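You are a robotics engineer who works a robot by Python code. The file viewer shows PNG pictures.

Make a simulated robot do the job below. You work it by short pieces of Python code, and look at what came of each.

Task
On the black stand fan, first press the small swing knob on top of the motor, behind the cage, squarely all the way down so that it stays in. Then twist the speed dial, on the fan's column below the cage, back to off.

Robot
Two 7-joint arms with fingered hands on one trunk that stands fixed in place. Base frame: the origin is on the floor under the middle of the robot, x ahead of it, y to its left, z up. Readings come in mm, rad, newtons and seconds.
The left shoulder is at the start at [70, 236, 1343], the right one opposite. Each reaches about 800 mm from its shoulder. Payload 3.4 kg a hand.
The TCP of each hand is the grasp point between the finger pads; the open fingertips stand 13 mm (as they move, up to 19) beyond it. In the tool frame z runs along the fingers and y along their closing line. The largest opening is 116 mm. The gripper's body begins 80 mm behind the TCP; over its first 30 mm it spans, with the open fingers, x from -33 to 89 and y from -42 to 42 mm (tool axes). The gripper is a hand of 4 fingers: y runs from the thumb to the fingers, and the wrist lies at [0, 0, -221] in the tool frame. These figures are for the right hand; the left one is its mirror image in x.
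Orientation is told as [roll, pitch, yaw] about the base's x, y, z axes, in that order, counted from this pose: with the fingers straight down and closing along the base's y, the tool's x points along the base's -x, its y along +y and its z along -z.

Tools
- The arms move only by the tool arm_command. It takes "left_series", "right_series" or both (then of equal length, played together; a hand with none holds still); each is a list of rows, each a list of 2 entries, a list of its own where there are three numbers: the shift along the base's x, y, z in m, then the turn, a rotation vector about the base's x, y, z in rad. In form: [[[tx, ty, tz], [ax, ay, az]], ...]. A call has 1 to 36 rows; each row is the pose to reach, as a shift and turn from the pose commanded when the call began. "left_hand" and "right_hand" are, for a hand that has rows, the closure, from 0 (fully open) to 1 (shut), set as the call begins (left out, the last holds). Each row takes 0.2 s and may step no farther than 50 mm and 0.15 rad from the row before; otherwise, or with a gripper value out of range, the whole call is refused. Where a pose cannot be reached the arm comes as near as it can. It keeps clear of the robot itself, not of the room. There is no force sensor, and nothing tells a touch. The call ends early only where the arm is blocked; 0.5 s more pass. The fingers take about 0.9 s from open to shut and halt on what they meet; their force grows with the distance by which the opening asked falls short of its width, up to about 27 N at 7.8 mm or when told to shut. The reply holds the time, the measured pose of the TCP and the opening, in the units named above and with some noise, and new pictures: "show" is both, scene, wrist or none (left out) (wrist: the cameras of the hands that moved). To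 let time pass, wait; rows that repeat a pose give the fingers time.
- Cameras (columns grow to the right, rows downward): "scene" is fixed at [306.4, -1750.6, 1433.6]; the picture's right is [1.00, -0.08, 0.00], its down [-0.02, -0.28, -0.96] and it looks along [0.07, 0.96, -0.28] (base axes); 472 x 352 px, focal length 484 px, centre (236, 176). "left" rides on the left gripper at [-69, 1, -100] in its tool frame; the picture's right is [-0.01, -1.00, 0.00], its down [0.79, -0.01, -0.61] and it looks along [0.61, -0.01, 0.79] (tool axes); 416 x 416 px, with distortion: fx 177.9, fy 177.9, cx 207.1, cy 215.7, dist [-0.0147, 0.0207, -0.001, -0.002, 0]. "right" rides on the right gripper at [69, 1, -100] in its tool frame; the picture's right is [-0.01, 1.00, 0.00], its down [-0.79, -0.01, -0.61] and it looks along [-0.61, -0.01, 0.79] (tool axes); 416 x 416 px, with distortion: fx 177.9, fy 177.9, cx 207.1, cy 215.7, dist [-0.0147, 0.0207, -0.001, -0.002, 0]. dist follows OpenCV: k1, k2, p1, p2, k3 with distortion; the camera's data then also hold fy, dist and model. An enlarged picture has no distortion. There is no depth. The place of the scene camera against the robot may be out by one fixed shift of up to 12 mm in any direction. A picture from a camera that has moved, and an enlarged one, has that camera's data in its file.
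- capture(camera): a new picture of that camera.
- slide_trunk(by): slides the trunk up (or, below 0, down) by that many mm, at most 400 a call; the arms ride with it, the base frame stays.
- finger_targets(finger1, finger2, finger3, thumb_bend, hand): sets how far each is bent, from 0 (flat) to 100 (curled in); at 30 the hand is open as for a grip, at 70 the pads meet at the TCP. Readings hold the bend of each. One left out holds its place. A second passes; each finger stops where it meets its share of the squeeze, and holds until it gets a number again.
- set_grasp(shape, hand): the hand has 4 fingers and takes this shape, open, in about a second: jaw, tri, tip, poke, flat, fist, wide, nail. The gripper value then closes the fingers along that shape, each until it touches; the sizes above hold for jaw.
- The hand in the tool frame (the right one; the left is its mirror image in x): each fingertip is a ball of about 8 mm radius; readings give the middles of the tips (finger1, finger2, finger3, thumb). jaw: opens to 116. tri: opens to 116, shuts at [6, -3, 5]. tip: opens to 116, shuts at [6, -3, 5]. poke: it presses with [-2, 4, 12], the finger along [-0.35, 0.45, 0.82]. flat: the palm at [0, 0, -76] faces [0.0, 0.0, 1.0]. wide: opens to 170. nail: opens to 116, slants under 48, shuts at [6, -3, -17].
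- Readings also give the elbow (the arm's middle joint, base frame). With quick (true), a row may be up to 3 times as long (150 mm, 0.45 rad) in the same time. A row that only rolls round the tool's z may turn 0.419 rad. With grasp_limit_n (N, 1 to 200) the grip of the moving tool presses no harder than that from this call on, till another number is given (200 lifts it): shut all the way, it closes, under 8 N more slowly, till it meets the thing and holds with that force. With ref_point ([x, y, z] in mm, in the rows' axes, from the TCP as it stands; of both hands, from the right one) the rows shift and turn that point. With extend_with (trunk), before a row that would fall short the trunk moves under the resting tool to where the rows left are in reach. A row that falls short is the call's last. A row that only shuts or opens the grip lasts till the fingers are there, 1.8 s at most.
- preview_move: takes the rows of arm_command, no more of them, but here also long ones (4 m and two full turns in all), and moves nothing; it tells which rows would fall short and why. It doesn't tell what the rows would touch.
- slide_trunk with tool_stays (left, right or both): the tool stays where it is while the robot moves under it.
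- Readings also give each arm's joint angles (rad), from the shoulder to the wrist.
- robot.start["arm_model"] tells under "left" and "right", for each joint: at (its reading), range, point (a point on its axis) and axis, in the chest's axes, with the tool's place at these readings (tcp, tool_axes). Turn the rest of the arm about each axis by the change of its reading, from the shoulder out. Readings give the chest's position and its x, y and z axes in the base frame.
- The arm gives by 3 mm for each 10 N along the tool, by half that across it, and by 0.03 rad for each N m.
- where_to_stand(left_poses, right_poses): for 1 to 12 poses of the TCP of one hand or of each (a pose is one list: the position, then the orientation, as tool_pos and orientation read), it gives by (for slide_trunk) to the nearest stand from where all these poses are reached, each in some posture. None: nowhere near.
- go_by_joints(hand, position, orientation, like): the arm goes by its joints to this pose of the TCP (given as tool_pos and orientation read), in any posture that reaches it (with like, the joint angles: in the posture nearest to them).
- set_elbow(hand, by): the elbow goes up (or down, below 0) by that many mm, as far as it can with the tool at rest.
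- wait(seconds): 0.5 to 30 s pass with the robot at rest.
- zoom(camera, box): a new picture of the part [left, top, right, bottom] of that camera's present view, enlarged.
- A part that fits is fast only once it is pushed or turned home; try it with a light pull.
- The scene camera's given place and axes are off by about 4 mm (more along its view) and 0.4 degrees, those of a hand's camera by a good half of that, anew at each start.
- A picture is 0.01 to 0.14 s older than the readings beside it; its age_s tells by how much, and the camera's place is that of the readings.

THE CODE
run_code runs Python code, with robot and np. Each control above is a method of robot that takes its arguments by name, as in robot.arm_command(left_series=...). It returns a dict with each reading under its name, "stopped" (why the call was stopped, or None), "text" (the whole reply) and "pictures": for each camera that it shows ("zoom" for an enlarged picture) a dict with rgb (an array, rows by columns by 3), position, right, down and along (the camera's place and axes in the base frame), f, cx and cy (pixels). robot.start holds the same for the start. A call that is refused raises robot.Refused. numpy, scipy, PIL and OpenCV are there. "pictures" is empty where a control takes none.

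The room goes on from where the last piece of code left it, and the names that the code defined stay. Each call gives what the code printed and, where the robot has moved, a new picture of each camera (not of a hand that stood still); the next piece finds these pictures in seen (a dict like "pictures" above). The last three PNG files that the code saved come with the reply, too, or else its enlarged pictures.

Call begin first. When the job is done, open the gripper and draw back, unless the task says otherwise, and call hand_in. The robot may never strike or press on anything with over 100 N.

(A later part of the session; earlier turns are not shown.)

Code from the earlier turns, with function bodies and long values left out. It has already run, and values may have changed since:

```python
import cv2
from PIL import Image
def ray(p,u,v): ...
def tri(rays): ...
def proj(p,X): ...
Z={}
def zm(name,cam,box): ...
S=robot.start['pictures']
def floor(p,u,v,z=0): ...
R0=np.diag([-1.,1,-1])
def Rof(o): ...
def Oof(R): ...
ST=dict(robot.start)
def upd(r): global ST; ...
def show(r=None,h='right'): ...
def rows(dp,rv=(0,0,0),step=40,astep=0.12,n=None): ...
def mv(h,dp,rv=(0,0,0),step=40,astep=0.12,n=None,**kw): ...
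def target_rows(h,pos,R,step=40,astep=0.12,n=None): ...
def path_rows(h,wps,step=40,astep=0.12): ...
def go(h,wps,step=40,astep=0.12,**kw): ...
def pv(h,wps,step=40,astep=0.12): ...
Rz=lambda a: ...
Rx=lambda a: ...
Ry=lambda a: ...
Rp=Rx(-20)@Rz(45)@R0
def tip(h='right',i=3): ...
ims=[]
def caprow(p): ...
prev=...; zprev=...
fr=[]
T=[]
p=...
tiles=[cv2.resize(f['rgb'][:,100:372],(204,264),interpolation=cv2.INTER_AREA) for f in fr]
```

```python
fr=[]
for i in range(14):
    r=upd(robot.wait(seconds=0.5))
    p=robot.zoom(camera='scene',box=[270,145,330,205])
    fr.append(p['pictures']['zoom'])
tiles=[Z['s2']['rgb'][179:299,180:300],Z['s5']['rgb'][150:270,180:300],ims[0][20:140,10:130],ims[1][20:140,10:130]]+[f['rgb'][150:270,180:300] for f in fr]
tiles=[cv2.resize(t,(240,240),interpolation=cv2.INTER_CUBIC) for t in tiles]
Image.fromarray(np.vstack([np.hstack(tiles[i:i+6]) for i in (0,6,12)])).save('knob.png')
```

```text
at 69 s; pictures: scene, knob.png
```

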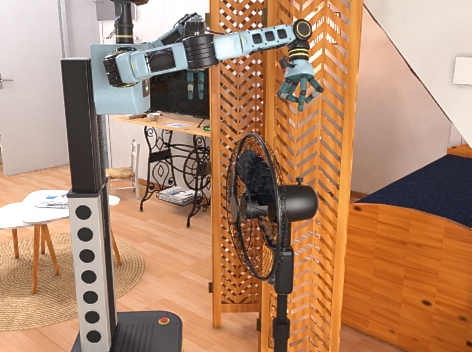

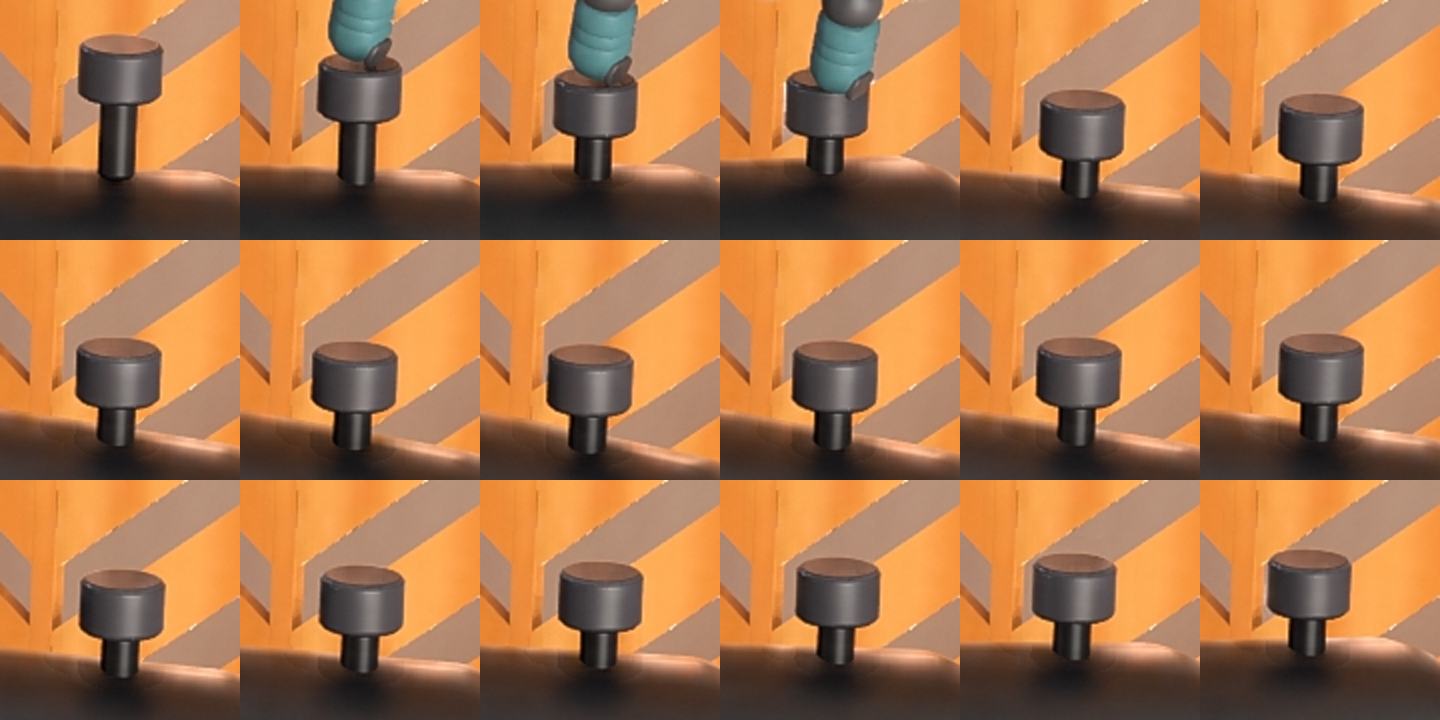

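```python
def overlay(p,pts,name,rad=8,scale=2):
    im=cv2.resize(p['rgb'],None,fx=scale,fy=scale,interpolation=cv2.INTER_CUBIC)
    for X in pts:
        u=proj(p,X);dist=(np.array(X)-p['position'])@p['along']
        c=tuple(int(round(a)) for a in (u+0.5)*scale-0.5)
        cv2.circle(im,c,int(rad*p['f']/dist*scale),(255,0,0),1);cv2.circle(im,c,2,(255,255,0),-1)
    Image.fromarray(im).save(name)
upd(robot.wait(seconds=0.5))
p=zm('c1','right',[150,150,280,280]);overlay(p,[tip(i=i) for i in range(4)],'cal1.png')
upd(robot.set_grasp(shape='jaw',hand='right'))
p=zm('c2','right',[60,100,360,400]);overlay(p,[tip(i=i) for i in range(4)],'cal2.png')
```

```text
c1 {'position': array([ 553. , -365.8, 1350.4]), 'right': array([-0.7045,  0.6671, -0.242 ]), 'down': array([0.5653, 0.7337, 0.3769]), 'along': array([ 0.429 ,  0.1287, -0.8941]), 'f': 567.0, 'cx': 182.1, 'cy': 209.8, 'age_s': 0.084} (416, 416, 3)
c2 {'position': array([ 553. , -365.9, 1350.4]), 'right': array([-0.7045,  0.6671, -0.242 ]), 'down': array([0.5654, 0.7336, 0.3769]), 'along': array([ 0.429 ,  0.1287, -0.8941]), 'f': 246.7, 'cx': 202.9, 'cy': 160.9, 'age_s': 0.095} (416, 416, 3)
at 73 s; pictures: scene, right, cal1.png, cal2.png
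```

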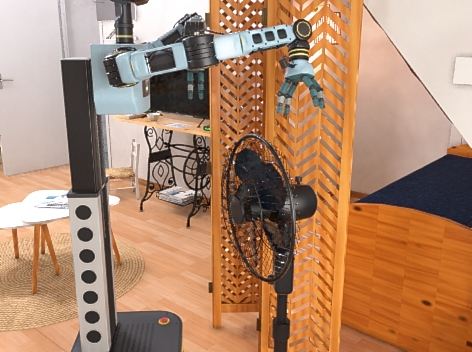

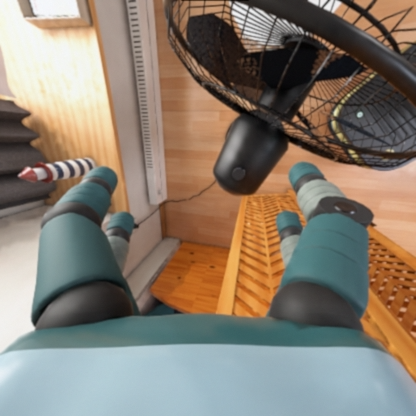

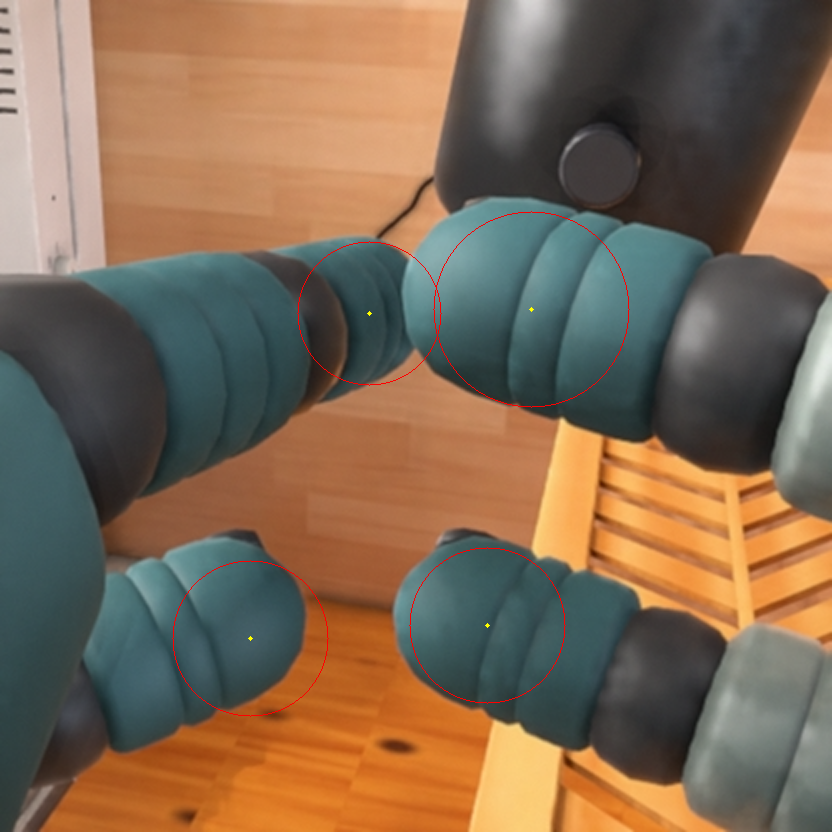

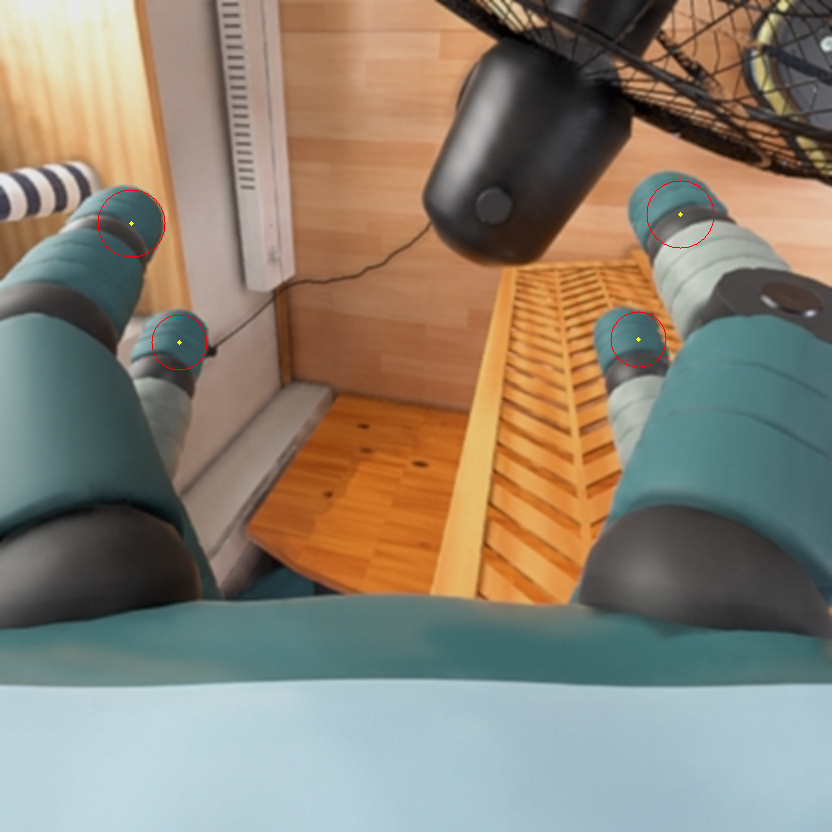

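```python
def corr(p,h='right'):
    q=dict(p)
    # offset fixed in the camera frame
    q['position']=p['position']+2.2*p['right']+1.8*p['down']
    return q
fr=[]
for i in range(34):
    robot.wait(seconds=0.5)
    r=robot.zoom(camera='right',box=[180,120,280,220]);p=r['pictures']['zoom']
    fr.append((r.get('clock'),p))
print(r.keys(),r['text'])
tiles=[cv2.resize(f[1]['rgb'],(208,208),interpolation=cv2.INTER_AREA) for f in fr[:32]]
Image.fromarray(np.vstack([np.hstack(tiles[i:i+8]) for i in (0,8,16,24)])).save('trk.png')
print([f[0] for f in fr])
```

```text
dict_keys(['stopped', 'text', '4.15 times; it has an f, cx and cy of its own', 'pictures']) 4.15 times; it has an f, cx and cy of its own
[None, None, None, None, None, None, None, None, None, None, None, None, None, None, None, None, None, None, None, None, None, None, None, None, None, None, None, None, None, None, None, None, None, None]
at 93 s; pictures: scene, trk.png
```

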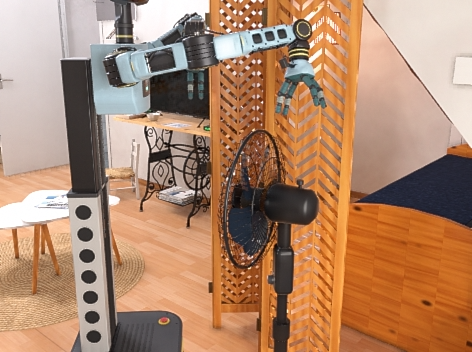

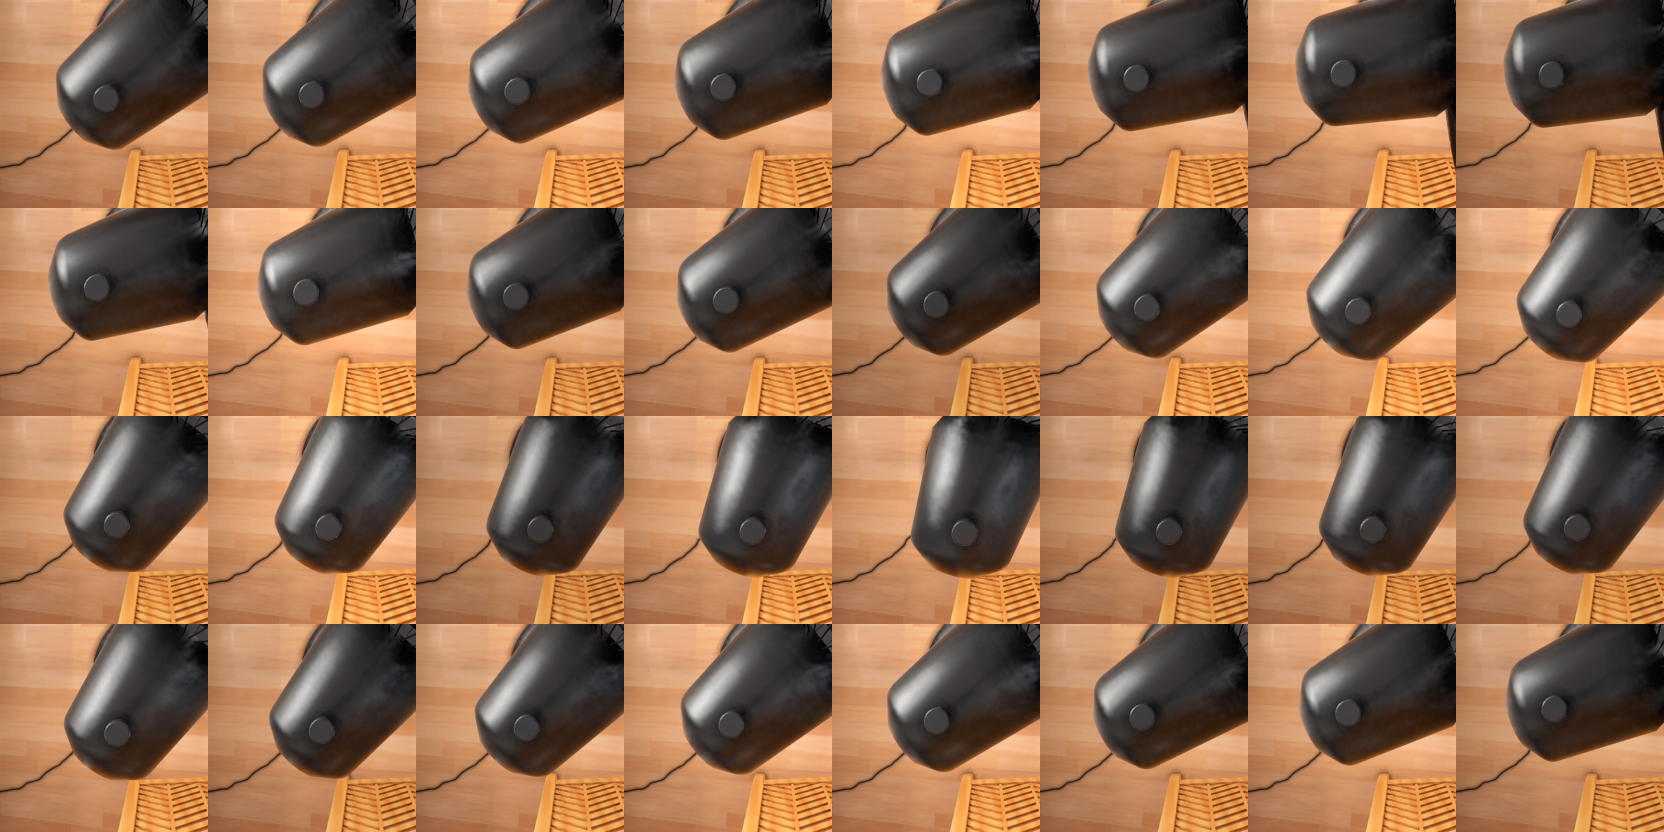

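```python
g0=cv2.cvtColor(fr[0][1]['rgb'],cv2.COLOR_RGB2GRAY)
c0=(211,197);TM=g0[c0[1]-29:c0[1]+30,c0[0]-29:c0[0]+30].copy()
def findk(p):
    g=cv2.cvtColor(p['rgb'],cv2.COLOR_RGB2GRAY)[100:280,140:300]
    m=cv2.matchTemplate(g,TM,cv2.TM_SQDIFF);_,_,l,_=cv2.minMaxLoc(m)
    return l[0]+29+140,l[1]+29+100
obs=[];fr2=[]
for i in range(52):
    r=robot.wait(seconds=0.5)
    p=robot.zoom(camera='right',box=[180,120,280,220])['pictures']['zoom']
    fr2.append((r['clock']+0.03-p['age_s'],p))
for t,p in fr2:
    u,v=findk(p);o,d=ray(corr(p),u,v);X=o+d*(1022-o[2])/d[2];obs.append((t,X[0],X[1]))
obs=np.array(obs);print(obs.round(1).tolist())
from scipy.optimize import least_squares
def triw(x): return 2/np.pi*np.arcsin(np.sin(x))
def model(P,t):
    cx,cy,rr,a0,A,T,t0=P;a=a0+A*triw(2*np.pi*(t-t0)/T)
    return np.stack([cx+rr*np.cos(a),cy+rr*np.sin(a)],-1)
best=min((least_squares(lambda P:np.r_[(model(P,obs[:,0])-obs[:,1:]).ravel(),0.2*(P[2]-50)],[560,-353,50,0,0.6,15,obs[0,0]+k]) for k in range(0,15,2)),key=lambda s:s.cost)
P=best.x;print(P,np.abs(best.fun).max(),best.fun.std())
im=fr2[0][1]['rgb'].copy();cv2.circle(im,findk(fr2[0][1]),25,(255,0,0),1);Image.fromarray(im).save('k0.png')
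```

```text
[[95.9, 608.7, -366.9], [96.5, 609.9, -362.9], [97.0, 610.1, -359.3], [97.5, 610.1, -355.4], [98.1, 610.4, -351.6], [98.6, 609.8, -347.7], [99.2, 608.9, -344.0], [99.8, 607.6, -340.2], [100.3, 606.7, -336.5], [100.8, 604.7, -333.0], [101.4, 602.9, -330.3], [101.9, 605.3, -333.5], [102.5, 606.8, -337.2], [103.1, 608.3, -340.7], [103.6, 609.2, -344.3], [104.3, 609.8, -348.4], [104.8, 610.5, -352.3], [105.3, 610.1, -355.9], [105.8, 610.2, -360.0], [106.4, 609.9, -363.6], [106.9, 608.7, -367.5], [107.5, 607.5, -371.0], [108.1, 606.1, -374.5], [108.6, 604.0, -378.1], [109.1, 604.1, -378.9], [109.7, 605.6, -375.8], [110.2, 607.0, -372.1], [110.9, 608.2, -368.2], [111.4, 609.7, -364.5], [112.0, 610.2, -360.4], [112.5, 610.5, -356.8], [113.1, 610.5, -352.8], [113.6, 610.2, -349.3], [114.2, 609.0, -345.2], [114.7, 608.7, -341.7], [115.3, 607.2, -338.0], [115.8, 605.7, -334.4], [116.4, 603.6, -330.9], [117.0, 604.6, -332.4], [117.4, 606.4, -335.7], [118.0, 607.3, -339.3], [118.6, 608.8, -342.8], [119.2, 609.4, -346.8], [119.7, 610.3, -350.5], [120.2, 610.6, -354.1], [120.8, 610.0, -358.1], [121.3, 610.1, -362.1], [122.0, 609.2, -365.7], [122.5, 608.0, -369.6], [123.0, 606.8, -373.0], [123.5, 604.8, -376.7], [124.1, 603.0, -380.0]]
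[ 5.63363464e+02 -3.55050283e+02  4.69994420e+01 -2.87602253e-04
 -5.63731835e-01  1.51671290e+01  9.00155891e+01] 0.6001115992575677 0.22862563009673012
at 124 s; pictures: scene, k0.png
```

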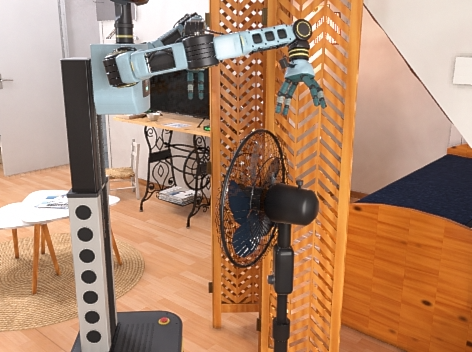

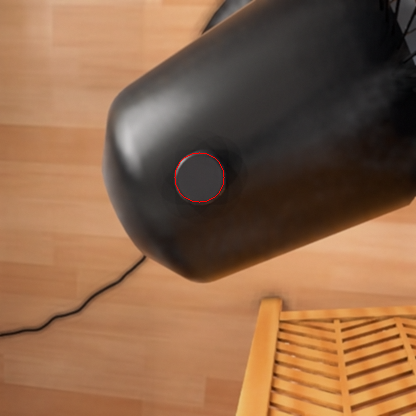

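```python
upd(robot.set_grasp(shape='poke',hand='right'));print(ST['right_fingertips'])
OFF=np.array([-0.7-1.2,1.3+1.2])
tipoff=Rp@np.array([1.2,0.9,5.5])
HOV=np.array([610.4+OFF[0],-355+OFF[1],1120.])
go('right',[(HOV-tipoff,Rp)],step=25);print(tip())
upd(robot.wait(seconds=0.5));print(tip())
CMD=HOV.copy()  # commanded tip
def next_turn(t):
    # time of next +y extreme later than t
    ts=np.arange(t,t+P[5],0.01);y=model(P,ts)[:,1];return ts[np.argmax(y)]
def tracked(zb,tag):
    now=robot.wait(seconds=0.5)['clock']
    te=next_turn(now+5.2)
    n=18;tstart=te-0.38-0.33-0.2*n
    now=robot.wait(seconds=max(0.5,tstart-now-0.08))['clock']
    zs=np.interp(np.arange(1,n+1),[0,6,10,13,17,18],[HOV[2],1055,1042,max(1035,zb),zb,zb])
    rr=[]
    for i in range(1,n+1):
        t=now+0.04+0.2*i+0.33
        xy=model(P,np.array([min(t+(0.1 if i==n else 0),te-0.25)]))[0]+OFF
        rr.append([((np.r_[xy,zs[i-1]]-HOV)/1000).tolist(),[0,0,0]])
    last=np.array(rr[-1][0])*1000
    r=upd(robot.arm_command(right_series=rr,show='wrist'));tb=tip();rb=r
    a=robot.zoom(camera='scene',box=[270,145,330,205])['pictures']['zoom']
    b=robot.zoom(camera='right',box=[170,150,270,250])['pictures']['zoom']
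    up=np.array([0,0,-last[2]])
    r2=upd(robot.arm_command(right_series=[[[0,0,0.025],[0,0,0]],[[0,0,0.055],[0,0,0]],[(up/1000).tolist(),[0,0,0]],[(-last/1000).tolist(),[0,0,0]]]))
    print('start',now,'planned',tstart,'turn',te,'end',rb['clock'],rb['stopped'],'tip',tb,'cmd',HOV+last,'knob',model(P,np.array([rb['clock']]))[0],rb['right_fingertips'][3],rb['right_bend'])
    Image.fromarray(np.hstack([cv2.resize(a['rgb'][70:278,130:338],(624,624),interpolation=cv2.INTER_CUBIC),cv2.resize(b['rgb'],(624,624),interpolation=cv2.INTER_CUBIC)])).save(tag+'.png')
    show();return a,b,rb
A1=tracked(1038,'dry')
```

```text
[[18.8, 11.6, -18.8], [-18.5, 11.9, -18.8], [-19.2, -11.8, -19.0], [3.1, 5.3, 6.1]]
t 129.4 stop None right [606.1, -348.1, 1124.4] [-0.25, 0.248, 0.758] w 0.0 q [1.607, 0.59, -1.67, 0.998, -1.826, 1.658, 1.18] elb [311.4, -365.9, 1348.1] chest [3.3, -0.8, 1340.8]
[ 605.66434896 -350.65297409 1119.4783609 ]
[ 605.87150028 -350.74620429 1119.1742278 ]
start 142.5 planned 142.5799999999898 turn 146.8899999999898 end 146.5 None tip [ 600.97150028 -329.44620429 1036.5742278 ] cmd [ 602.3546039 -329.3799956 1038.       ] knob [ 604.49351928 -332.30679837] [0.8, -0.2, 5.5] [73.0, 73.0, 73.0, 26.0]
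t 148.0 stop None right [608.7, -349.6, 1123.4] [-0.25, 0.243, 0.753] w 0.0 q [1.6, 0.579, -1.656, 0.97, -1.833, 1.658, 1.171] elb [313.5, -364.2, 1349.1] chest [3.1, -0.7, 1340.7]
at 148 s; pictures: scene, right, dry.png
```

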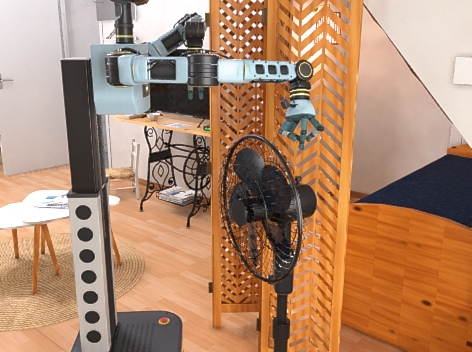

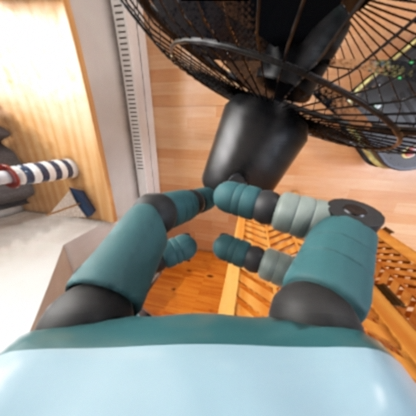

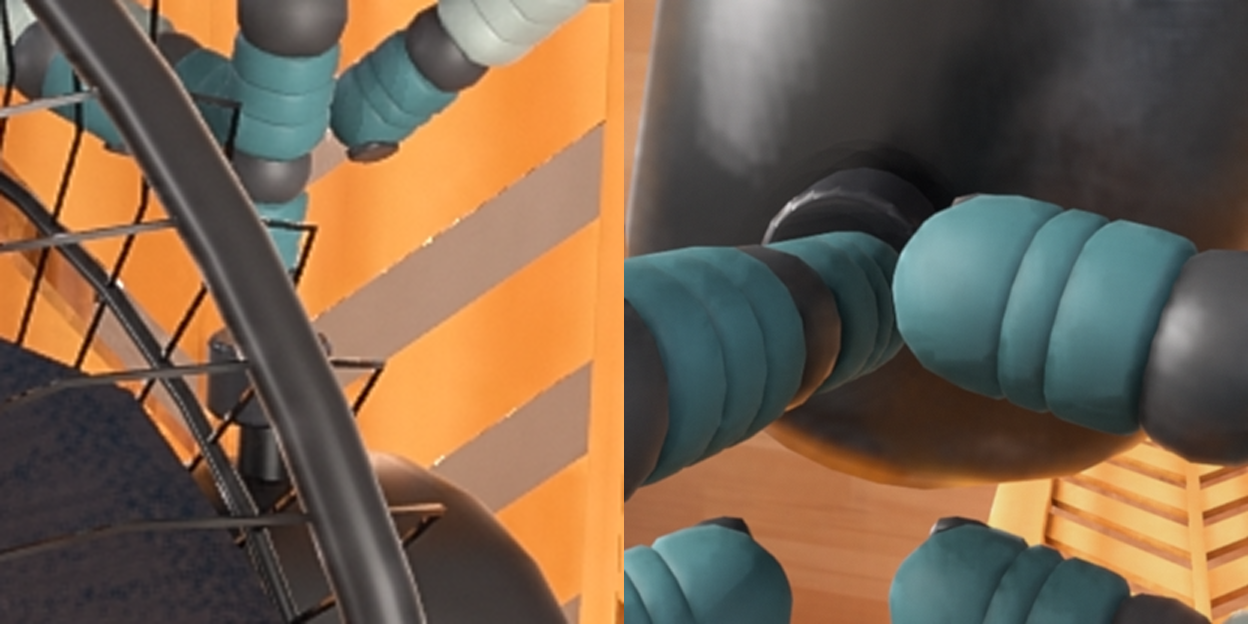

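```python
A2=tracked(1027,'press2')
fr=[]
for i in range(10):
    upd(robot.wait(seconds=0.5))
    fr.append(robot.zoom(camera='scene',box=[270,145,330,205])['pictures']['zoom'])
tiles=[cv2.resize(f['rgb'][150:270,180:300],(240,240),interpolation=cv2.INTER_CUBIC) for f in fr]
Image.fromarray(np.vstack([np.hstack(tiles[i:i+5]) for i in (0,5)])).save('knob2.png')
```

```text
start 157.8 planned 157.7499999999942 turn 162.0599999999942 end 161.7 None tip [ 601.18906725 -327.5578226  1030.87875241] cmd [ 602.10118495 -328.93835432 1027.        ] knob [ 604.38188116 -332.10606816] [0.8, -0.2, 5.5] [73.0, 73.0, 73.0, 27.0]
t 163.2 stop None right [610.1, -348.0, 1126.4] [-0.248, 0.243, 0.753] w 0.0 q [1.6, 0.578, -1.665, 0.976, -1.826, 1.653, 1.178] elb [317.7, -362.1, 1348.6] chest [4.7, -2.0, 1344.9]
at 169 s; pictures: scene, press2.png, knob2.png
```

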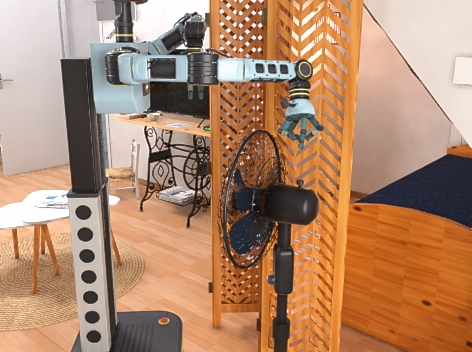

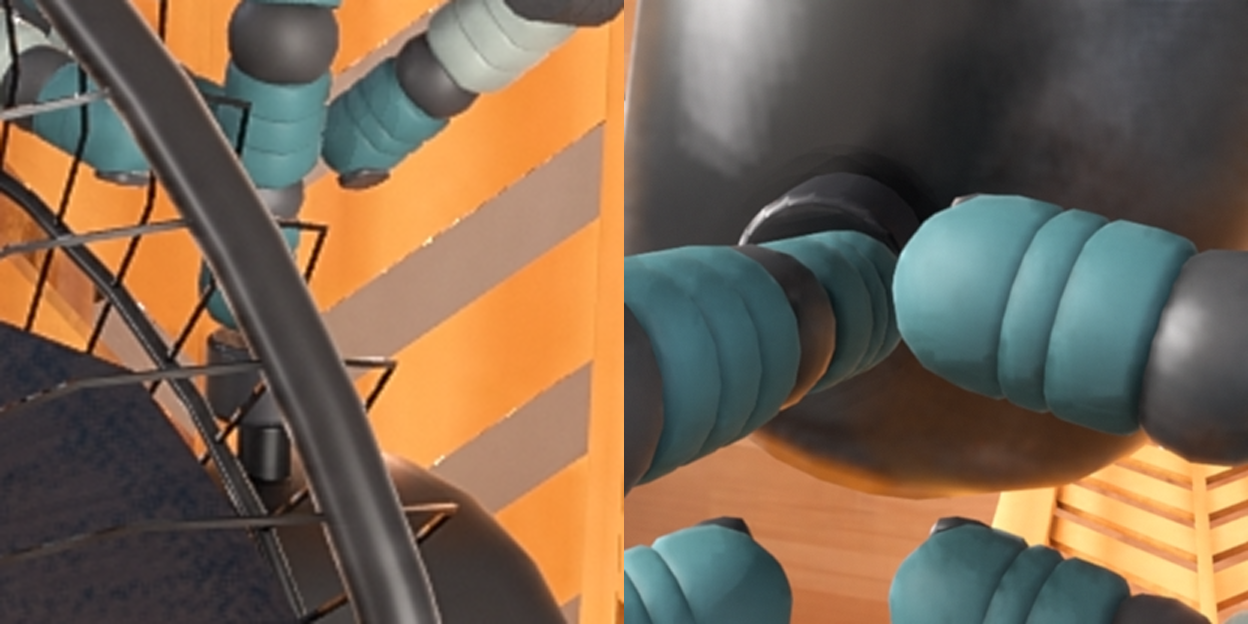

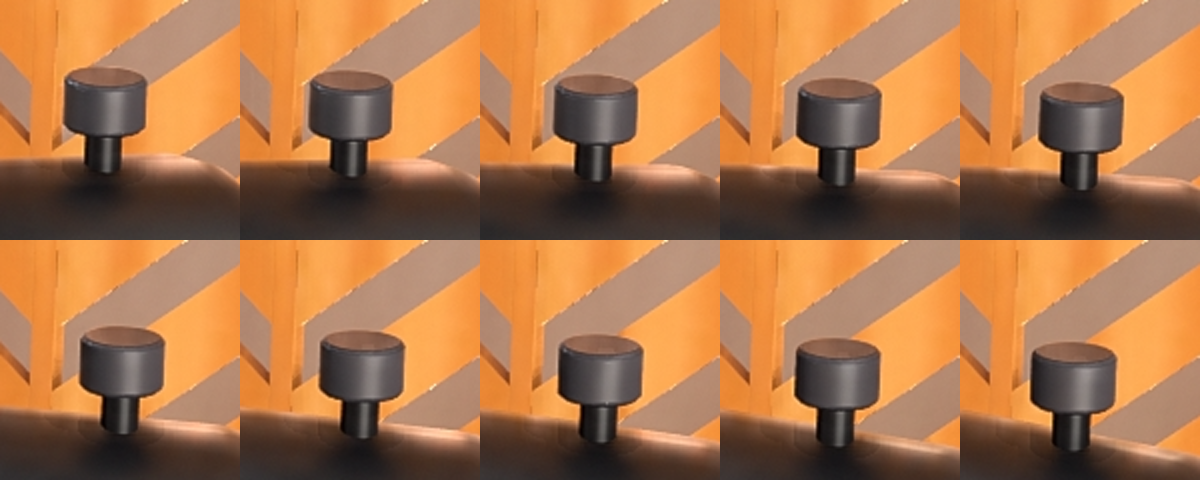

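```python
go('right',[([600,-355,1245],Rp),([300,-430,1245],R0)],step=35)
upd(robot.set_grasp(shape='jaw',hand='right'))
L1=robot.capture(camera='left')['pictures']['left'];R1=robot.capture(camera='right')['pictures']['right']
print('table',tri([ray(S['right'],111,36),ray(L1,383,124)]))
Image.fromarray(np.hstack([cv2.resize(p['rgb'],None,fx=2,fy=2,interpolation=cv2.INTER_CUBIC) for p in (L1,R1)])).save('lr.png')
```

```text
t 175.0 stop None right [296.9, -431.6, 1244.1] [-0.001, 0.0, -0.002] w 0.0 q [1.894, 1.813, -1.414, 2.166, -1.361, 2.002, 1.965] elb [33.5, -506.8, 1336.2] chest [1.7, -2.2, 1341.5]
table (array([ 190.17815968, -788.07642008,  398.66138671]), [8.029181964522369, 8.029181964522344])
at 176 s; pictures: scene, right, lr.png
```

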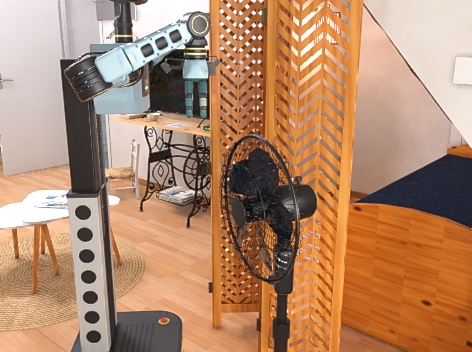

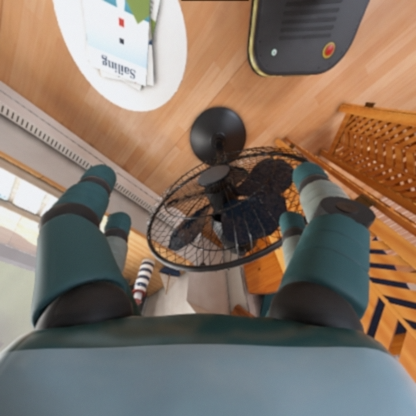

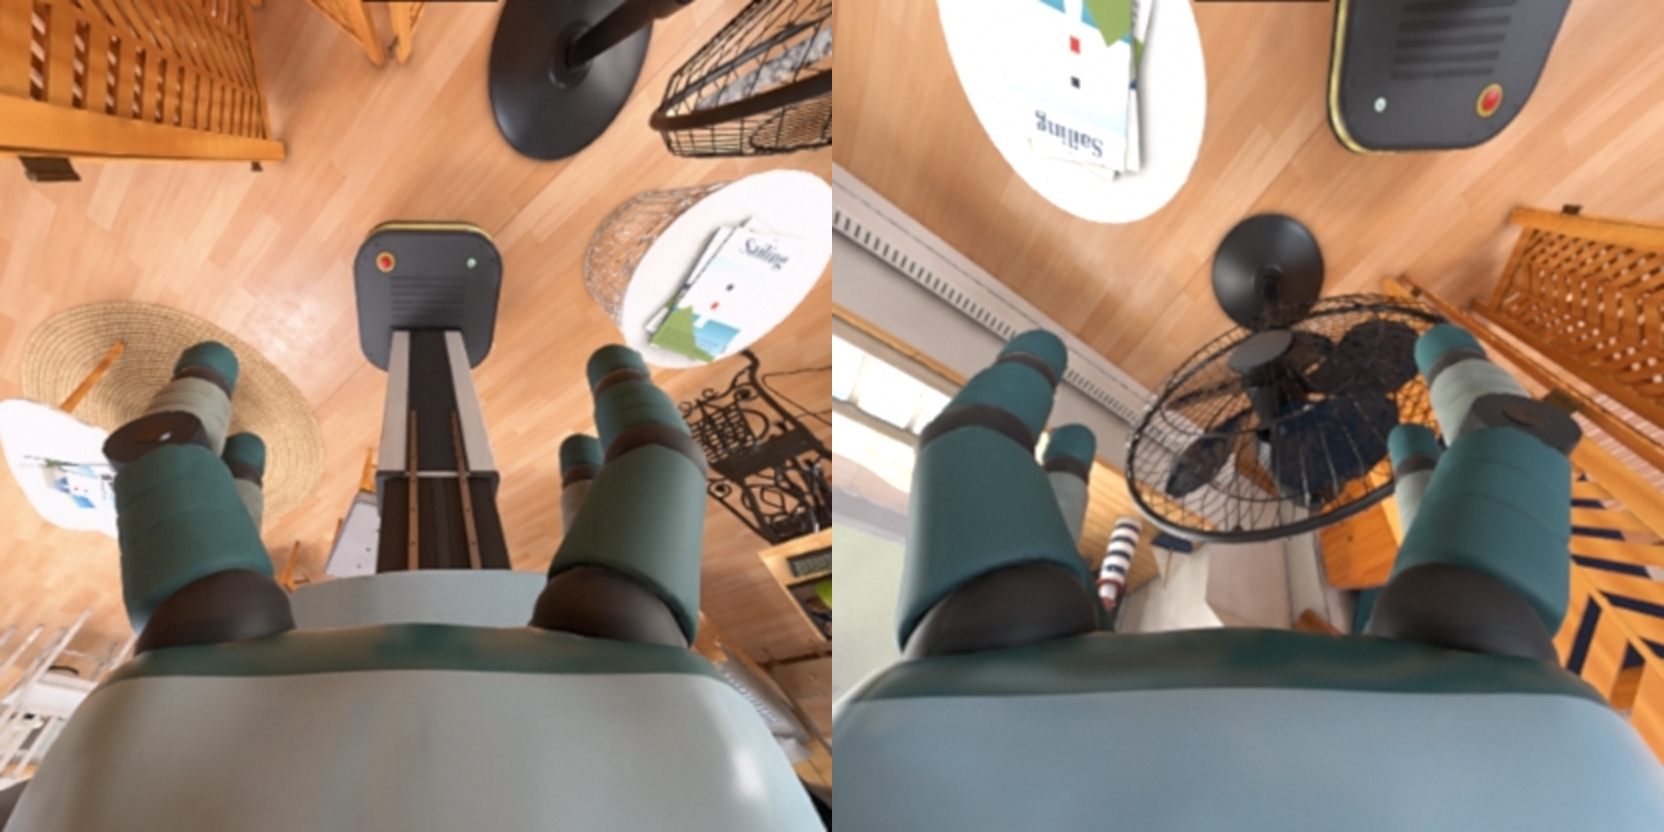

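```python
for uv in [(142,75),(350,220),(375,178),(345,205),(380,270)]:print(uv,floor(L1,*uv))
print('hinge',tri([ray(L1,25,84),ray(S['left'],47,169)]))
mv('left',[-15,-55,0]);
def Rd(tilt,twist): return Rx(twist)@Ry(-90-tilt)@R0
print(Rd(35,0))
D=np.array([520,-353,680.])
poses=[list(D)+list(Oof(Rd(35,a))) for a in (-40,0,40)]+[[330,-353,600]+list(Oof(Rd(20,0)))]
print(robot.where_to_stand(right_poses=poses)['text'])
```

```text
(142, 75) [378. 426.   0.]
(350, 220) [ -698. -1345.     0.]
(375, 178) [ -261. -1324.     0.]
(345, 205) [ -524. -1213.     0.]
(380, 270) [-1477. -2095.     0.]
hinge (array([344.6595241 , 437.53991351, 846.71727479]), [0.5639338853369471, 0.5639338853372622])
t 179.1 stop None left [277.9, -11.1, 1237.8] [0.002, 0.001, 0.001] w 115.9 q [2.161, 0.311, -1.628, 2.082, -1.014, 1.417, 0.14] elb [295.0, 294.1, 1491.6] chest [2.9, -0.3, 1343.2]
[[ 0.57357644  0.          0.81915204]
 [ 0.          1.          0.        ]
 [-0.81915204  0.          0.57357644]]
by: -500.0
at 179 s; pictures: scene, left
```

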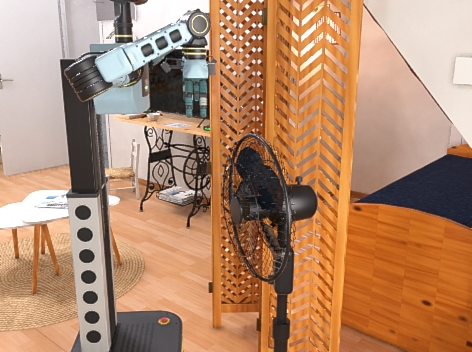

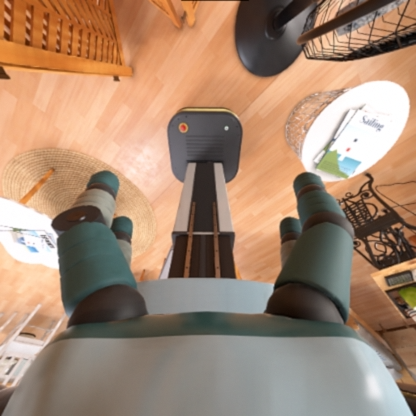

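```python
wps=[([250,-450,1240],R0),([250,-450,1060],R0),([290,-420,1050],Rd(0,0))]
pv('right',wps)
```

```text
every row is in reach
right fingertips at the last pose, as now bent (base frame): [[297.0, -355.0, 1030.0], [297.0, -355.0, 1068.0], [298.0, -487.0, 1069.0], [297.0, -487.0, 1032.0]]
at 181 s; pictures: scene
```

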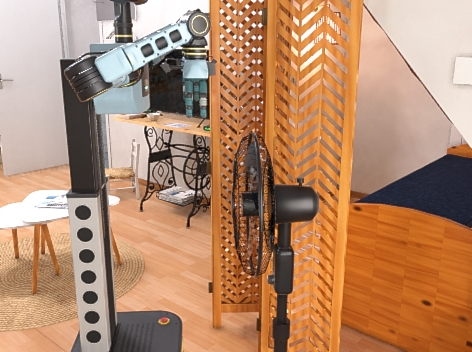

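```python
go('right',wps[:2],step=30)
go('right',wps[2:],step=30,astep=0.1)
```

```text
t 186.0 stop None right [252.1, -450.6, 1058.7] [0.004, -0.002, 0.005] w 114.4 q [1.491, 2.105, -1.742, 2.313, -1.703, 1.365, 1.782] elb [-48.4, -481.6, 1347.1] chest [1.9, -1.2, 1341.1]
t 189.7 stop None right [291.1, -421.0, 1050.2] [0.55, -1.569, -0.549] w 114.4 q [1.094, 1.758, -2.581, 2.065, -1.679, -1.424, 1.178] elb [24.4, -510.4, 1337.2] chest [1.0, -2.0, 1345.3]
at 190 s; pictures: scene, right
```

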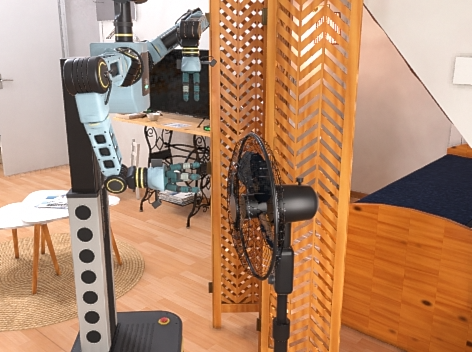

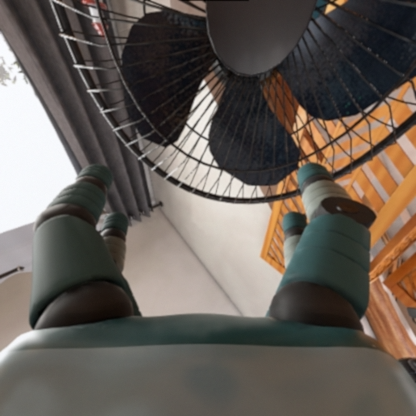

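```python
upd(robot.set_elbow(hand='right',by=-200));show()
upd(robot.slide_trunk(by=-200));show();show(h='left')
```

```text
t 192.1 stop None right [291.5, -421.1, 1050.0] [0.677, -1.566, -0.68] w 114.4 q [1.096, 1.758, -2.58, 2.065, -1.677, -1.422, 1.178] elb [24.4, -510.4, 1337.2] chest [0.8, -2.2, 1345.3]
t 195.1 stop None right [290.2, -420.0, 851.5] [0.719, -1.567, -0.721] w 114.4 q [1.073, 1.765, -2.555, 2.072, -1.679, -1.419, 1.18] elb [21.7, -504.2, 1140.7] chest [2.0, -1.9, 1143.1]
t 195.1 stop None left [279.2, -12.6, 1038.3] [0.002, 0.001, 0.001] w 115.9 q [2.162, 0.307, -1.635, 2.08, -1.016, 1.41, 0.14] elb [296.5, 291.5, 1291.5] chest [2.0, -1.9, 1143.1]
at 195 s; pictures: scene, right, left
```

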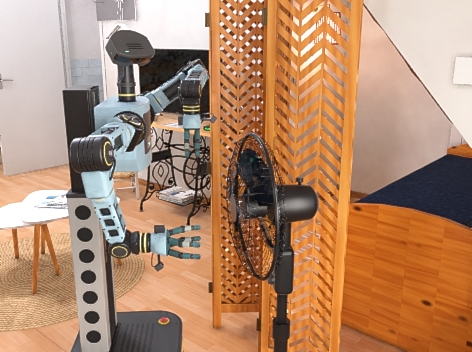

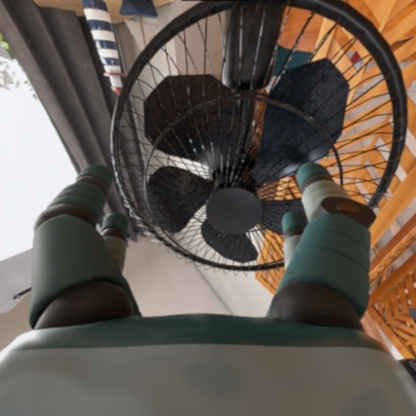

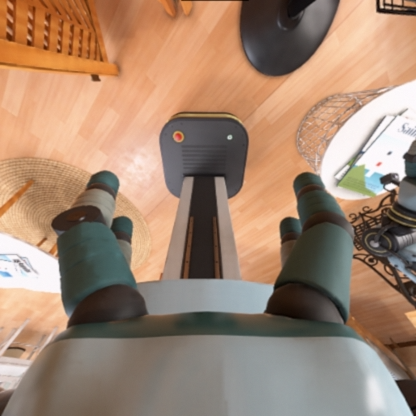

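```python
upd(robot.slide_trunk(by=-200));show();show(h='left')
go('right',[([315,-355,680],Rd(0,0))],step=25)
zm('d0','right',[160,70,260,170]);
```

```text
t 200.1 stop None right [290.8, -419.9, 650.3] [0.744, -1.568, -0.745] w 114.4 q [1.066, 1.763, -2.55, 2.072, -1.679, -1.421, 1.178] elb [27.3, -508.6, 941.5] chest [2.3, -0.7, 944.6]
t 200.1 stop None left [278.4, -10.9, 838.5] [0.002, 0.001, 0.001] w 115.9 q [2.164, 0.309, -1.634, 2.08, -1.014, 1.412, 0.138] elb [295.5, 291.9, 1093.5] chest [2.3, -0.7, 944.6]
t 202.5 stop None right [316.3, -354.2, 680.9] [2.693, -1.566, -2.691] w 114.4 q [0.932, 1.684, -2.386, 2.281, -1.571, -1.426, 0.935] elb [47.8, -507.8, 936.3] chest [1.0, -1.2, 949.2]
d0 {'position': array([ 216.6, -354.4,  612.4]), 'right': array([-0.0035,  0.9999,  0.0131]), 'down': array([-0.6094, -0.0125,  0.7928]), 'along': array([ 0.7929, -0.0052,  0.6094]), 'f': 738.7, 'cx': 195.1, 'cy': 604.5, 'age_s': 0.094} (416, 416, 3)
at 202 s; pictures: scene, right, left, 360_zoom.png
```

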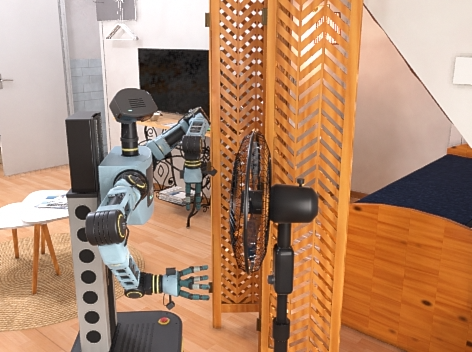

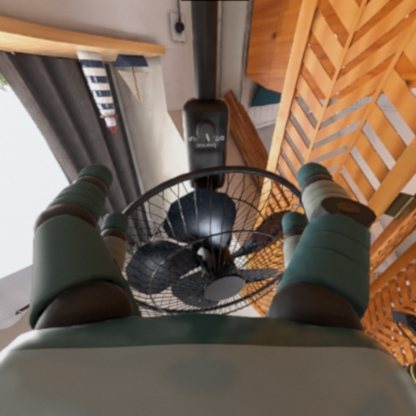

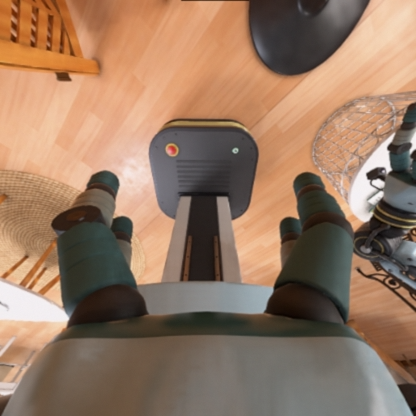

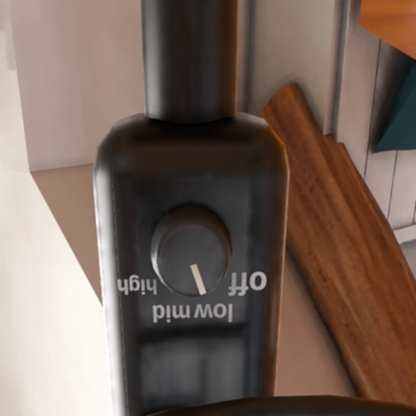

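```python
def upright(p,name,s=2): Image.fromarray(cv2.resize(p['rgb'][::-1,::-1],None,fx=s,fy=s,interpolation=cv2.INTER_CUBIC)).save(name)
p=zm('d1','right',[172,98,240,166]);Image.fromarray(cv2.resize(p['rgb'],None,fx=2,fy=2,interpolation=cv2.INTER_CUBIC)).save('d1.png')
# wait for the head to pass the middle
def wait_angle(a_deg,sign=None):
    now=robot.wait(seconds=0.5)['clock'];ts=np.arange(now+0.6,now+0.6+P[5],0.02);a=np.degrees(P[3]+P[4]*triw(2*np.pi*(ts-P[6])/P[5]))
    i=np.where(np.abs(a-a_deg)<0.3)[0][0];upd(robot.wait(seconds=float(ts[i]-now)))
wait_angle(-8)
p=zm('sd','scene',[240,245,300,305]);Image.fromarray(cv2.resize(p['rgb'],None,fx=2,fy=2,interpolation=cv2.INTER_CUBIC)).save('sd.png')
p=zm('sh','scene',[170,250,230,310]);overlay(p,[tip(i=i) for i in range(4)],'sh.png')
```

```text
d1 {'position': array([ 216.6, -354.5,  612.3]), 'right': array([-0.0027,  0.9999,  0.0128]), 'down': array([-0.609 , -0.0118,  0.7931]), 'along': array([ 0.7932, -0.0057,  0.609 ]), 'f': 1086.1, 'cx': 213.8, 'cy': 719.3, 'age_s': 0.097} (416, 416, 3)
sd {'position': array([  306.4, -1750.6,  1433.6]), 'right': array([ 0.9971, -0.0764,  0.    ]), 'down': array([-0.0211, -0.2753, -0.9611]), 'along': array([ 0.0734,  0.9583, -0.2761]), 'f': 2836.9, 'cx': 36.5, 'cy': -404.8, 'age_s': 0.076} (352, 472, 3)
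sh {'position': array([  306.4, -1750.6,  1433.6]), 'right': array([ 0.9971, -0.0764,  0.    ]), 'down': array([-0.0211, -0.2753, -0.9611]), 'along': array([ 0.0734,  0.9583, -0.2761]), 'f': 2836.9, 'cx': 447.2, 'cy': -434.1, 'age_s': 0.101} (352, 472, 3)
at 213 s; pictures: scene, d1.png, sd.png, sh.png
```

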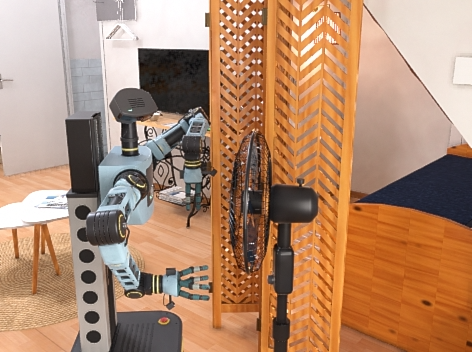

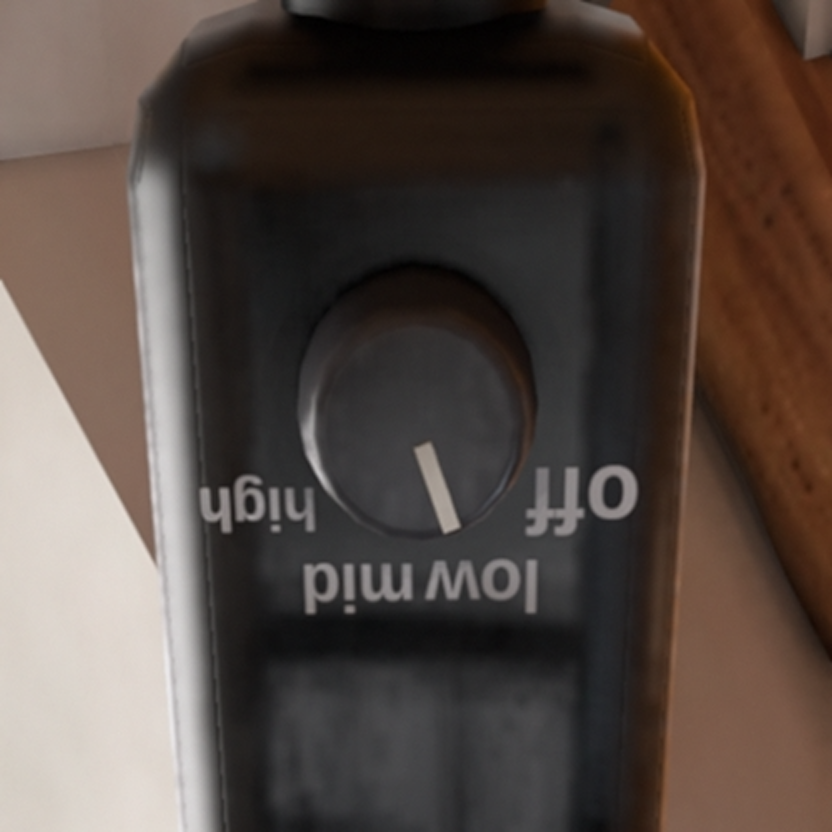

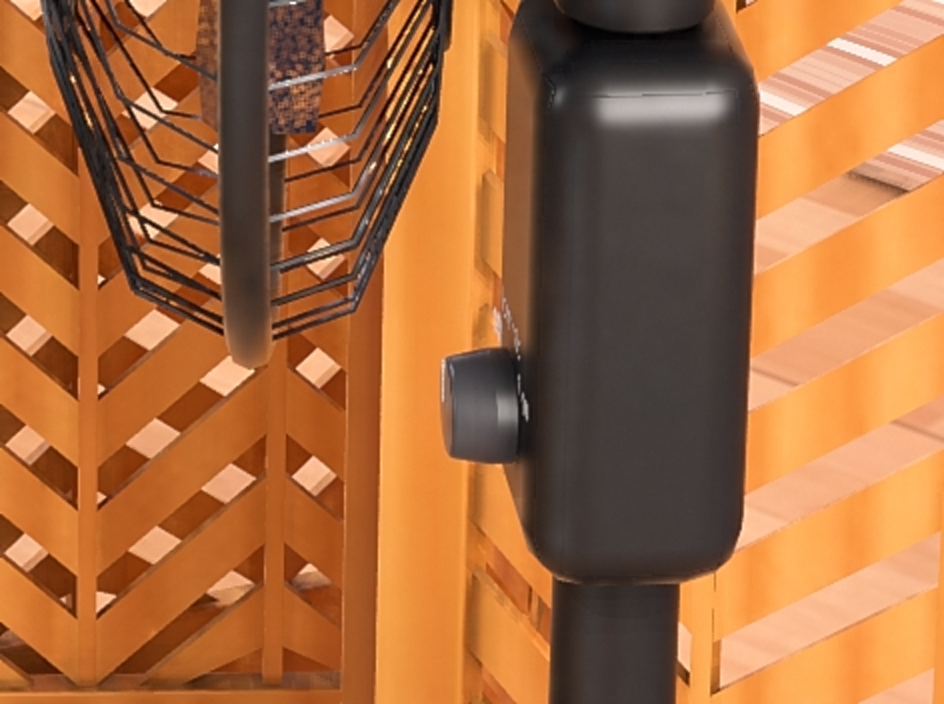

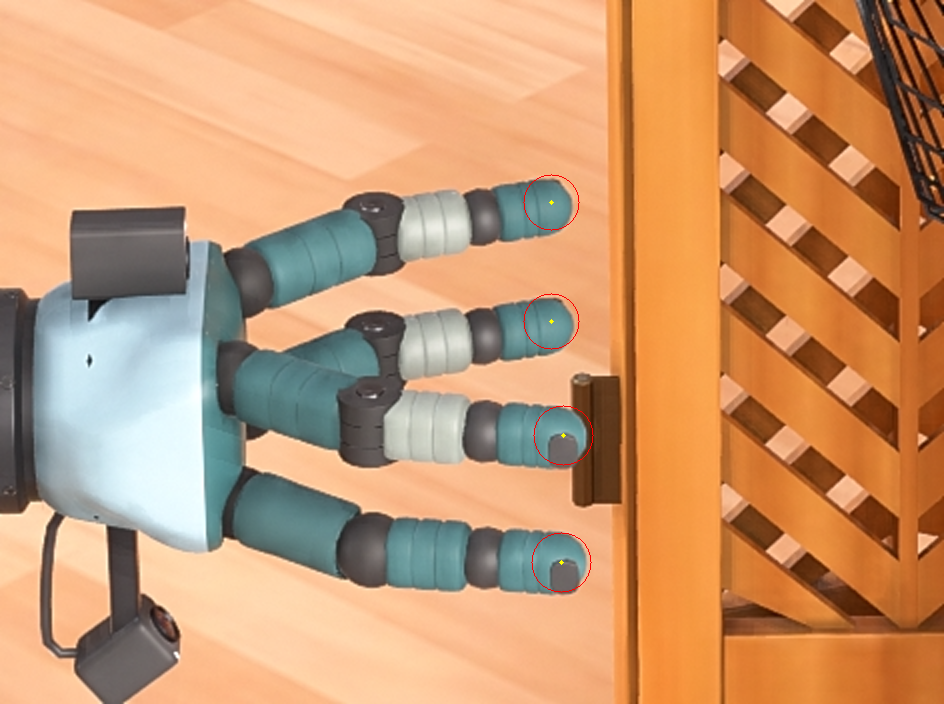

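```python
d1=corr(Z['d1'])
F,e=tri([ray(d1,209,216),ray(Z['sd'],223.5+2,205-1.5)]);print('front',F,e)
B,e=tri([ray(d1,209,191.5),ray(Z['sd'],255+2,203-1.5)]);print('back',B,e)
def onx(p,u,v,x):
    o,d=ray(p,u,v);return o+d*(x-o[0])/d[0]
print('front dia',onx(d1,157,216,F[0])-onx(d1,261,216,F[0]),'back dia',onx(d1,149.5,195,B[0])-onx(d1,269,195,B[0]))
a=onx(d1,211.5,222,F[0]);b=onx(d1,226,265.5,F[0]);print('pointer',np.degrees(np.arctan2((b-a)[1],(b-a)[2])))
for n,uv in dict(off=(291,251),low=(241,293),mid=(179,293),high=(129,254)).items():
    q=onx(d1,*uv,B[0])-B;print(n,np.degrees(np.arctan2(q[1],q[2])),np.linalg.norm(q))
# cage: tangents in the scene camera
ob,db=ray(Z['sd'],125+2,183.5-1.5);ot,dt=ray(Z['s1'],96,122)
for zc in (935,940,945,950):
    C=np.array([470,-355,zc]);f=lambda o,d:abs(np.cross((C-o)[1:],d[1:]/np.linalg.norm(d[1:])))
    print(zc,f(ob,db),f(ot,dt),zc-f(ob,db))
print(ob+db*(-440-ob[1])/db[1])
for uv in [(66,143),(177,153)]:
    o,d=ray(Z['sd'],*uv);C=np.array([470,-355,945]);print(o+d*(-440-o[1])/d[1],f(o,d))
```

```text
front [ 517.5950648  -353.90359329  681.06701505] [0.5656960850109993, 0.5656960850108348]
back [ 535.4759073  -353.31722442  679.9582141 ] [0.5987205532313231, 0.5987205532314525]
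front dia [  0.         -26.89566696  -0.36060677] back dia [  0.         -32.3788764   -0.43267743]
pointer 18.85859887790993
off 56.10532638604066 26.930761844206508
low 17.839233176844008 27.50953131744064
mid -19.65238125039688 27.55145276848761
high -56.41398242316571 27.481438975589796
935 211.0540568200455 227.29461607399332 723.9459431799545
940 215.4750257078681 222.38379793314658 724.5249742921319
945 219.8959945956907 217.47297979229984 725.1040054043093
950 224.31696348351323 212.56216165145315 725.6830365164867
[ 453.4280979  -440.          741.20895932]
[ 421.89472582 -440.          764.5124145 ] 199.3998497290351
[ 479.08272614 -440.          756.63852818] 206.36311346396405
at 213 s; pictures: none, as the robot has not moved
```

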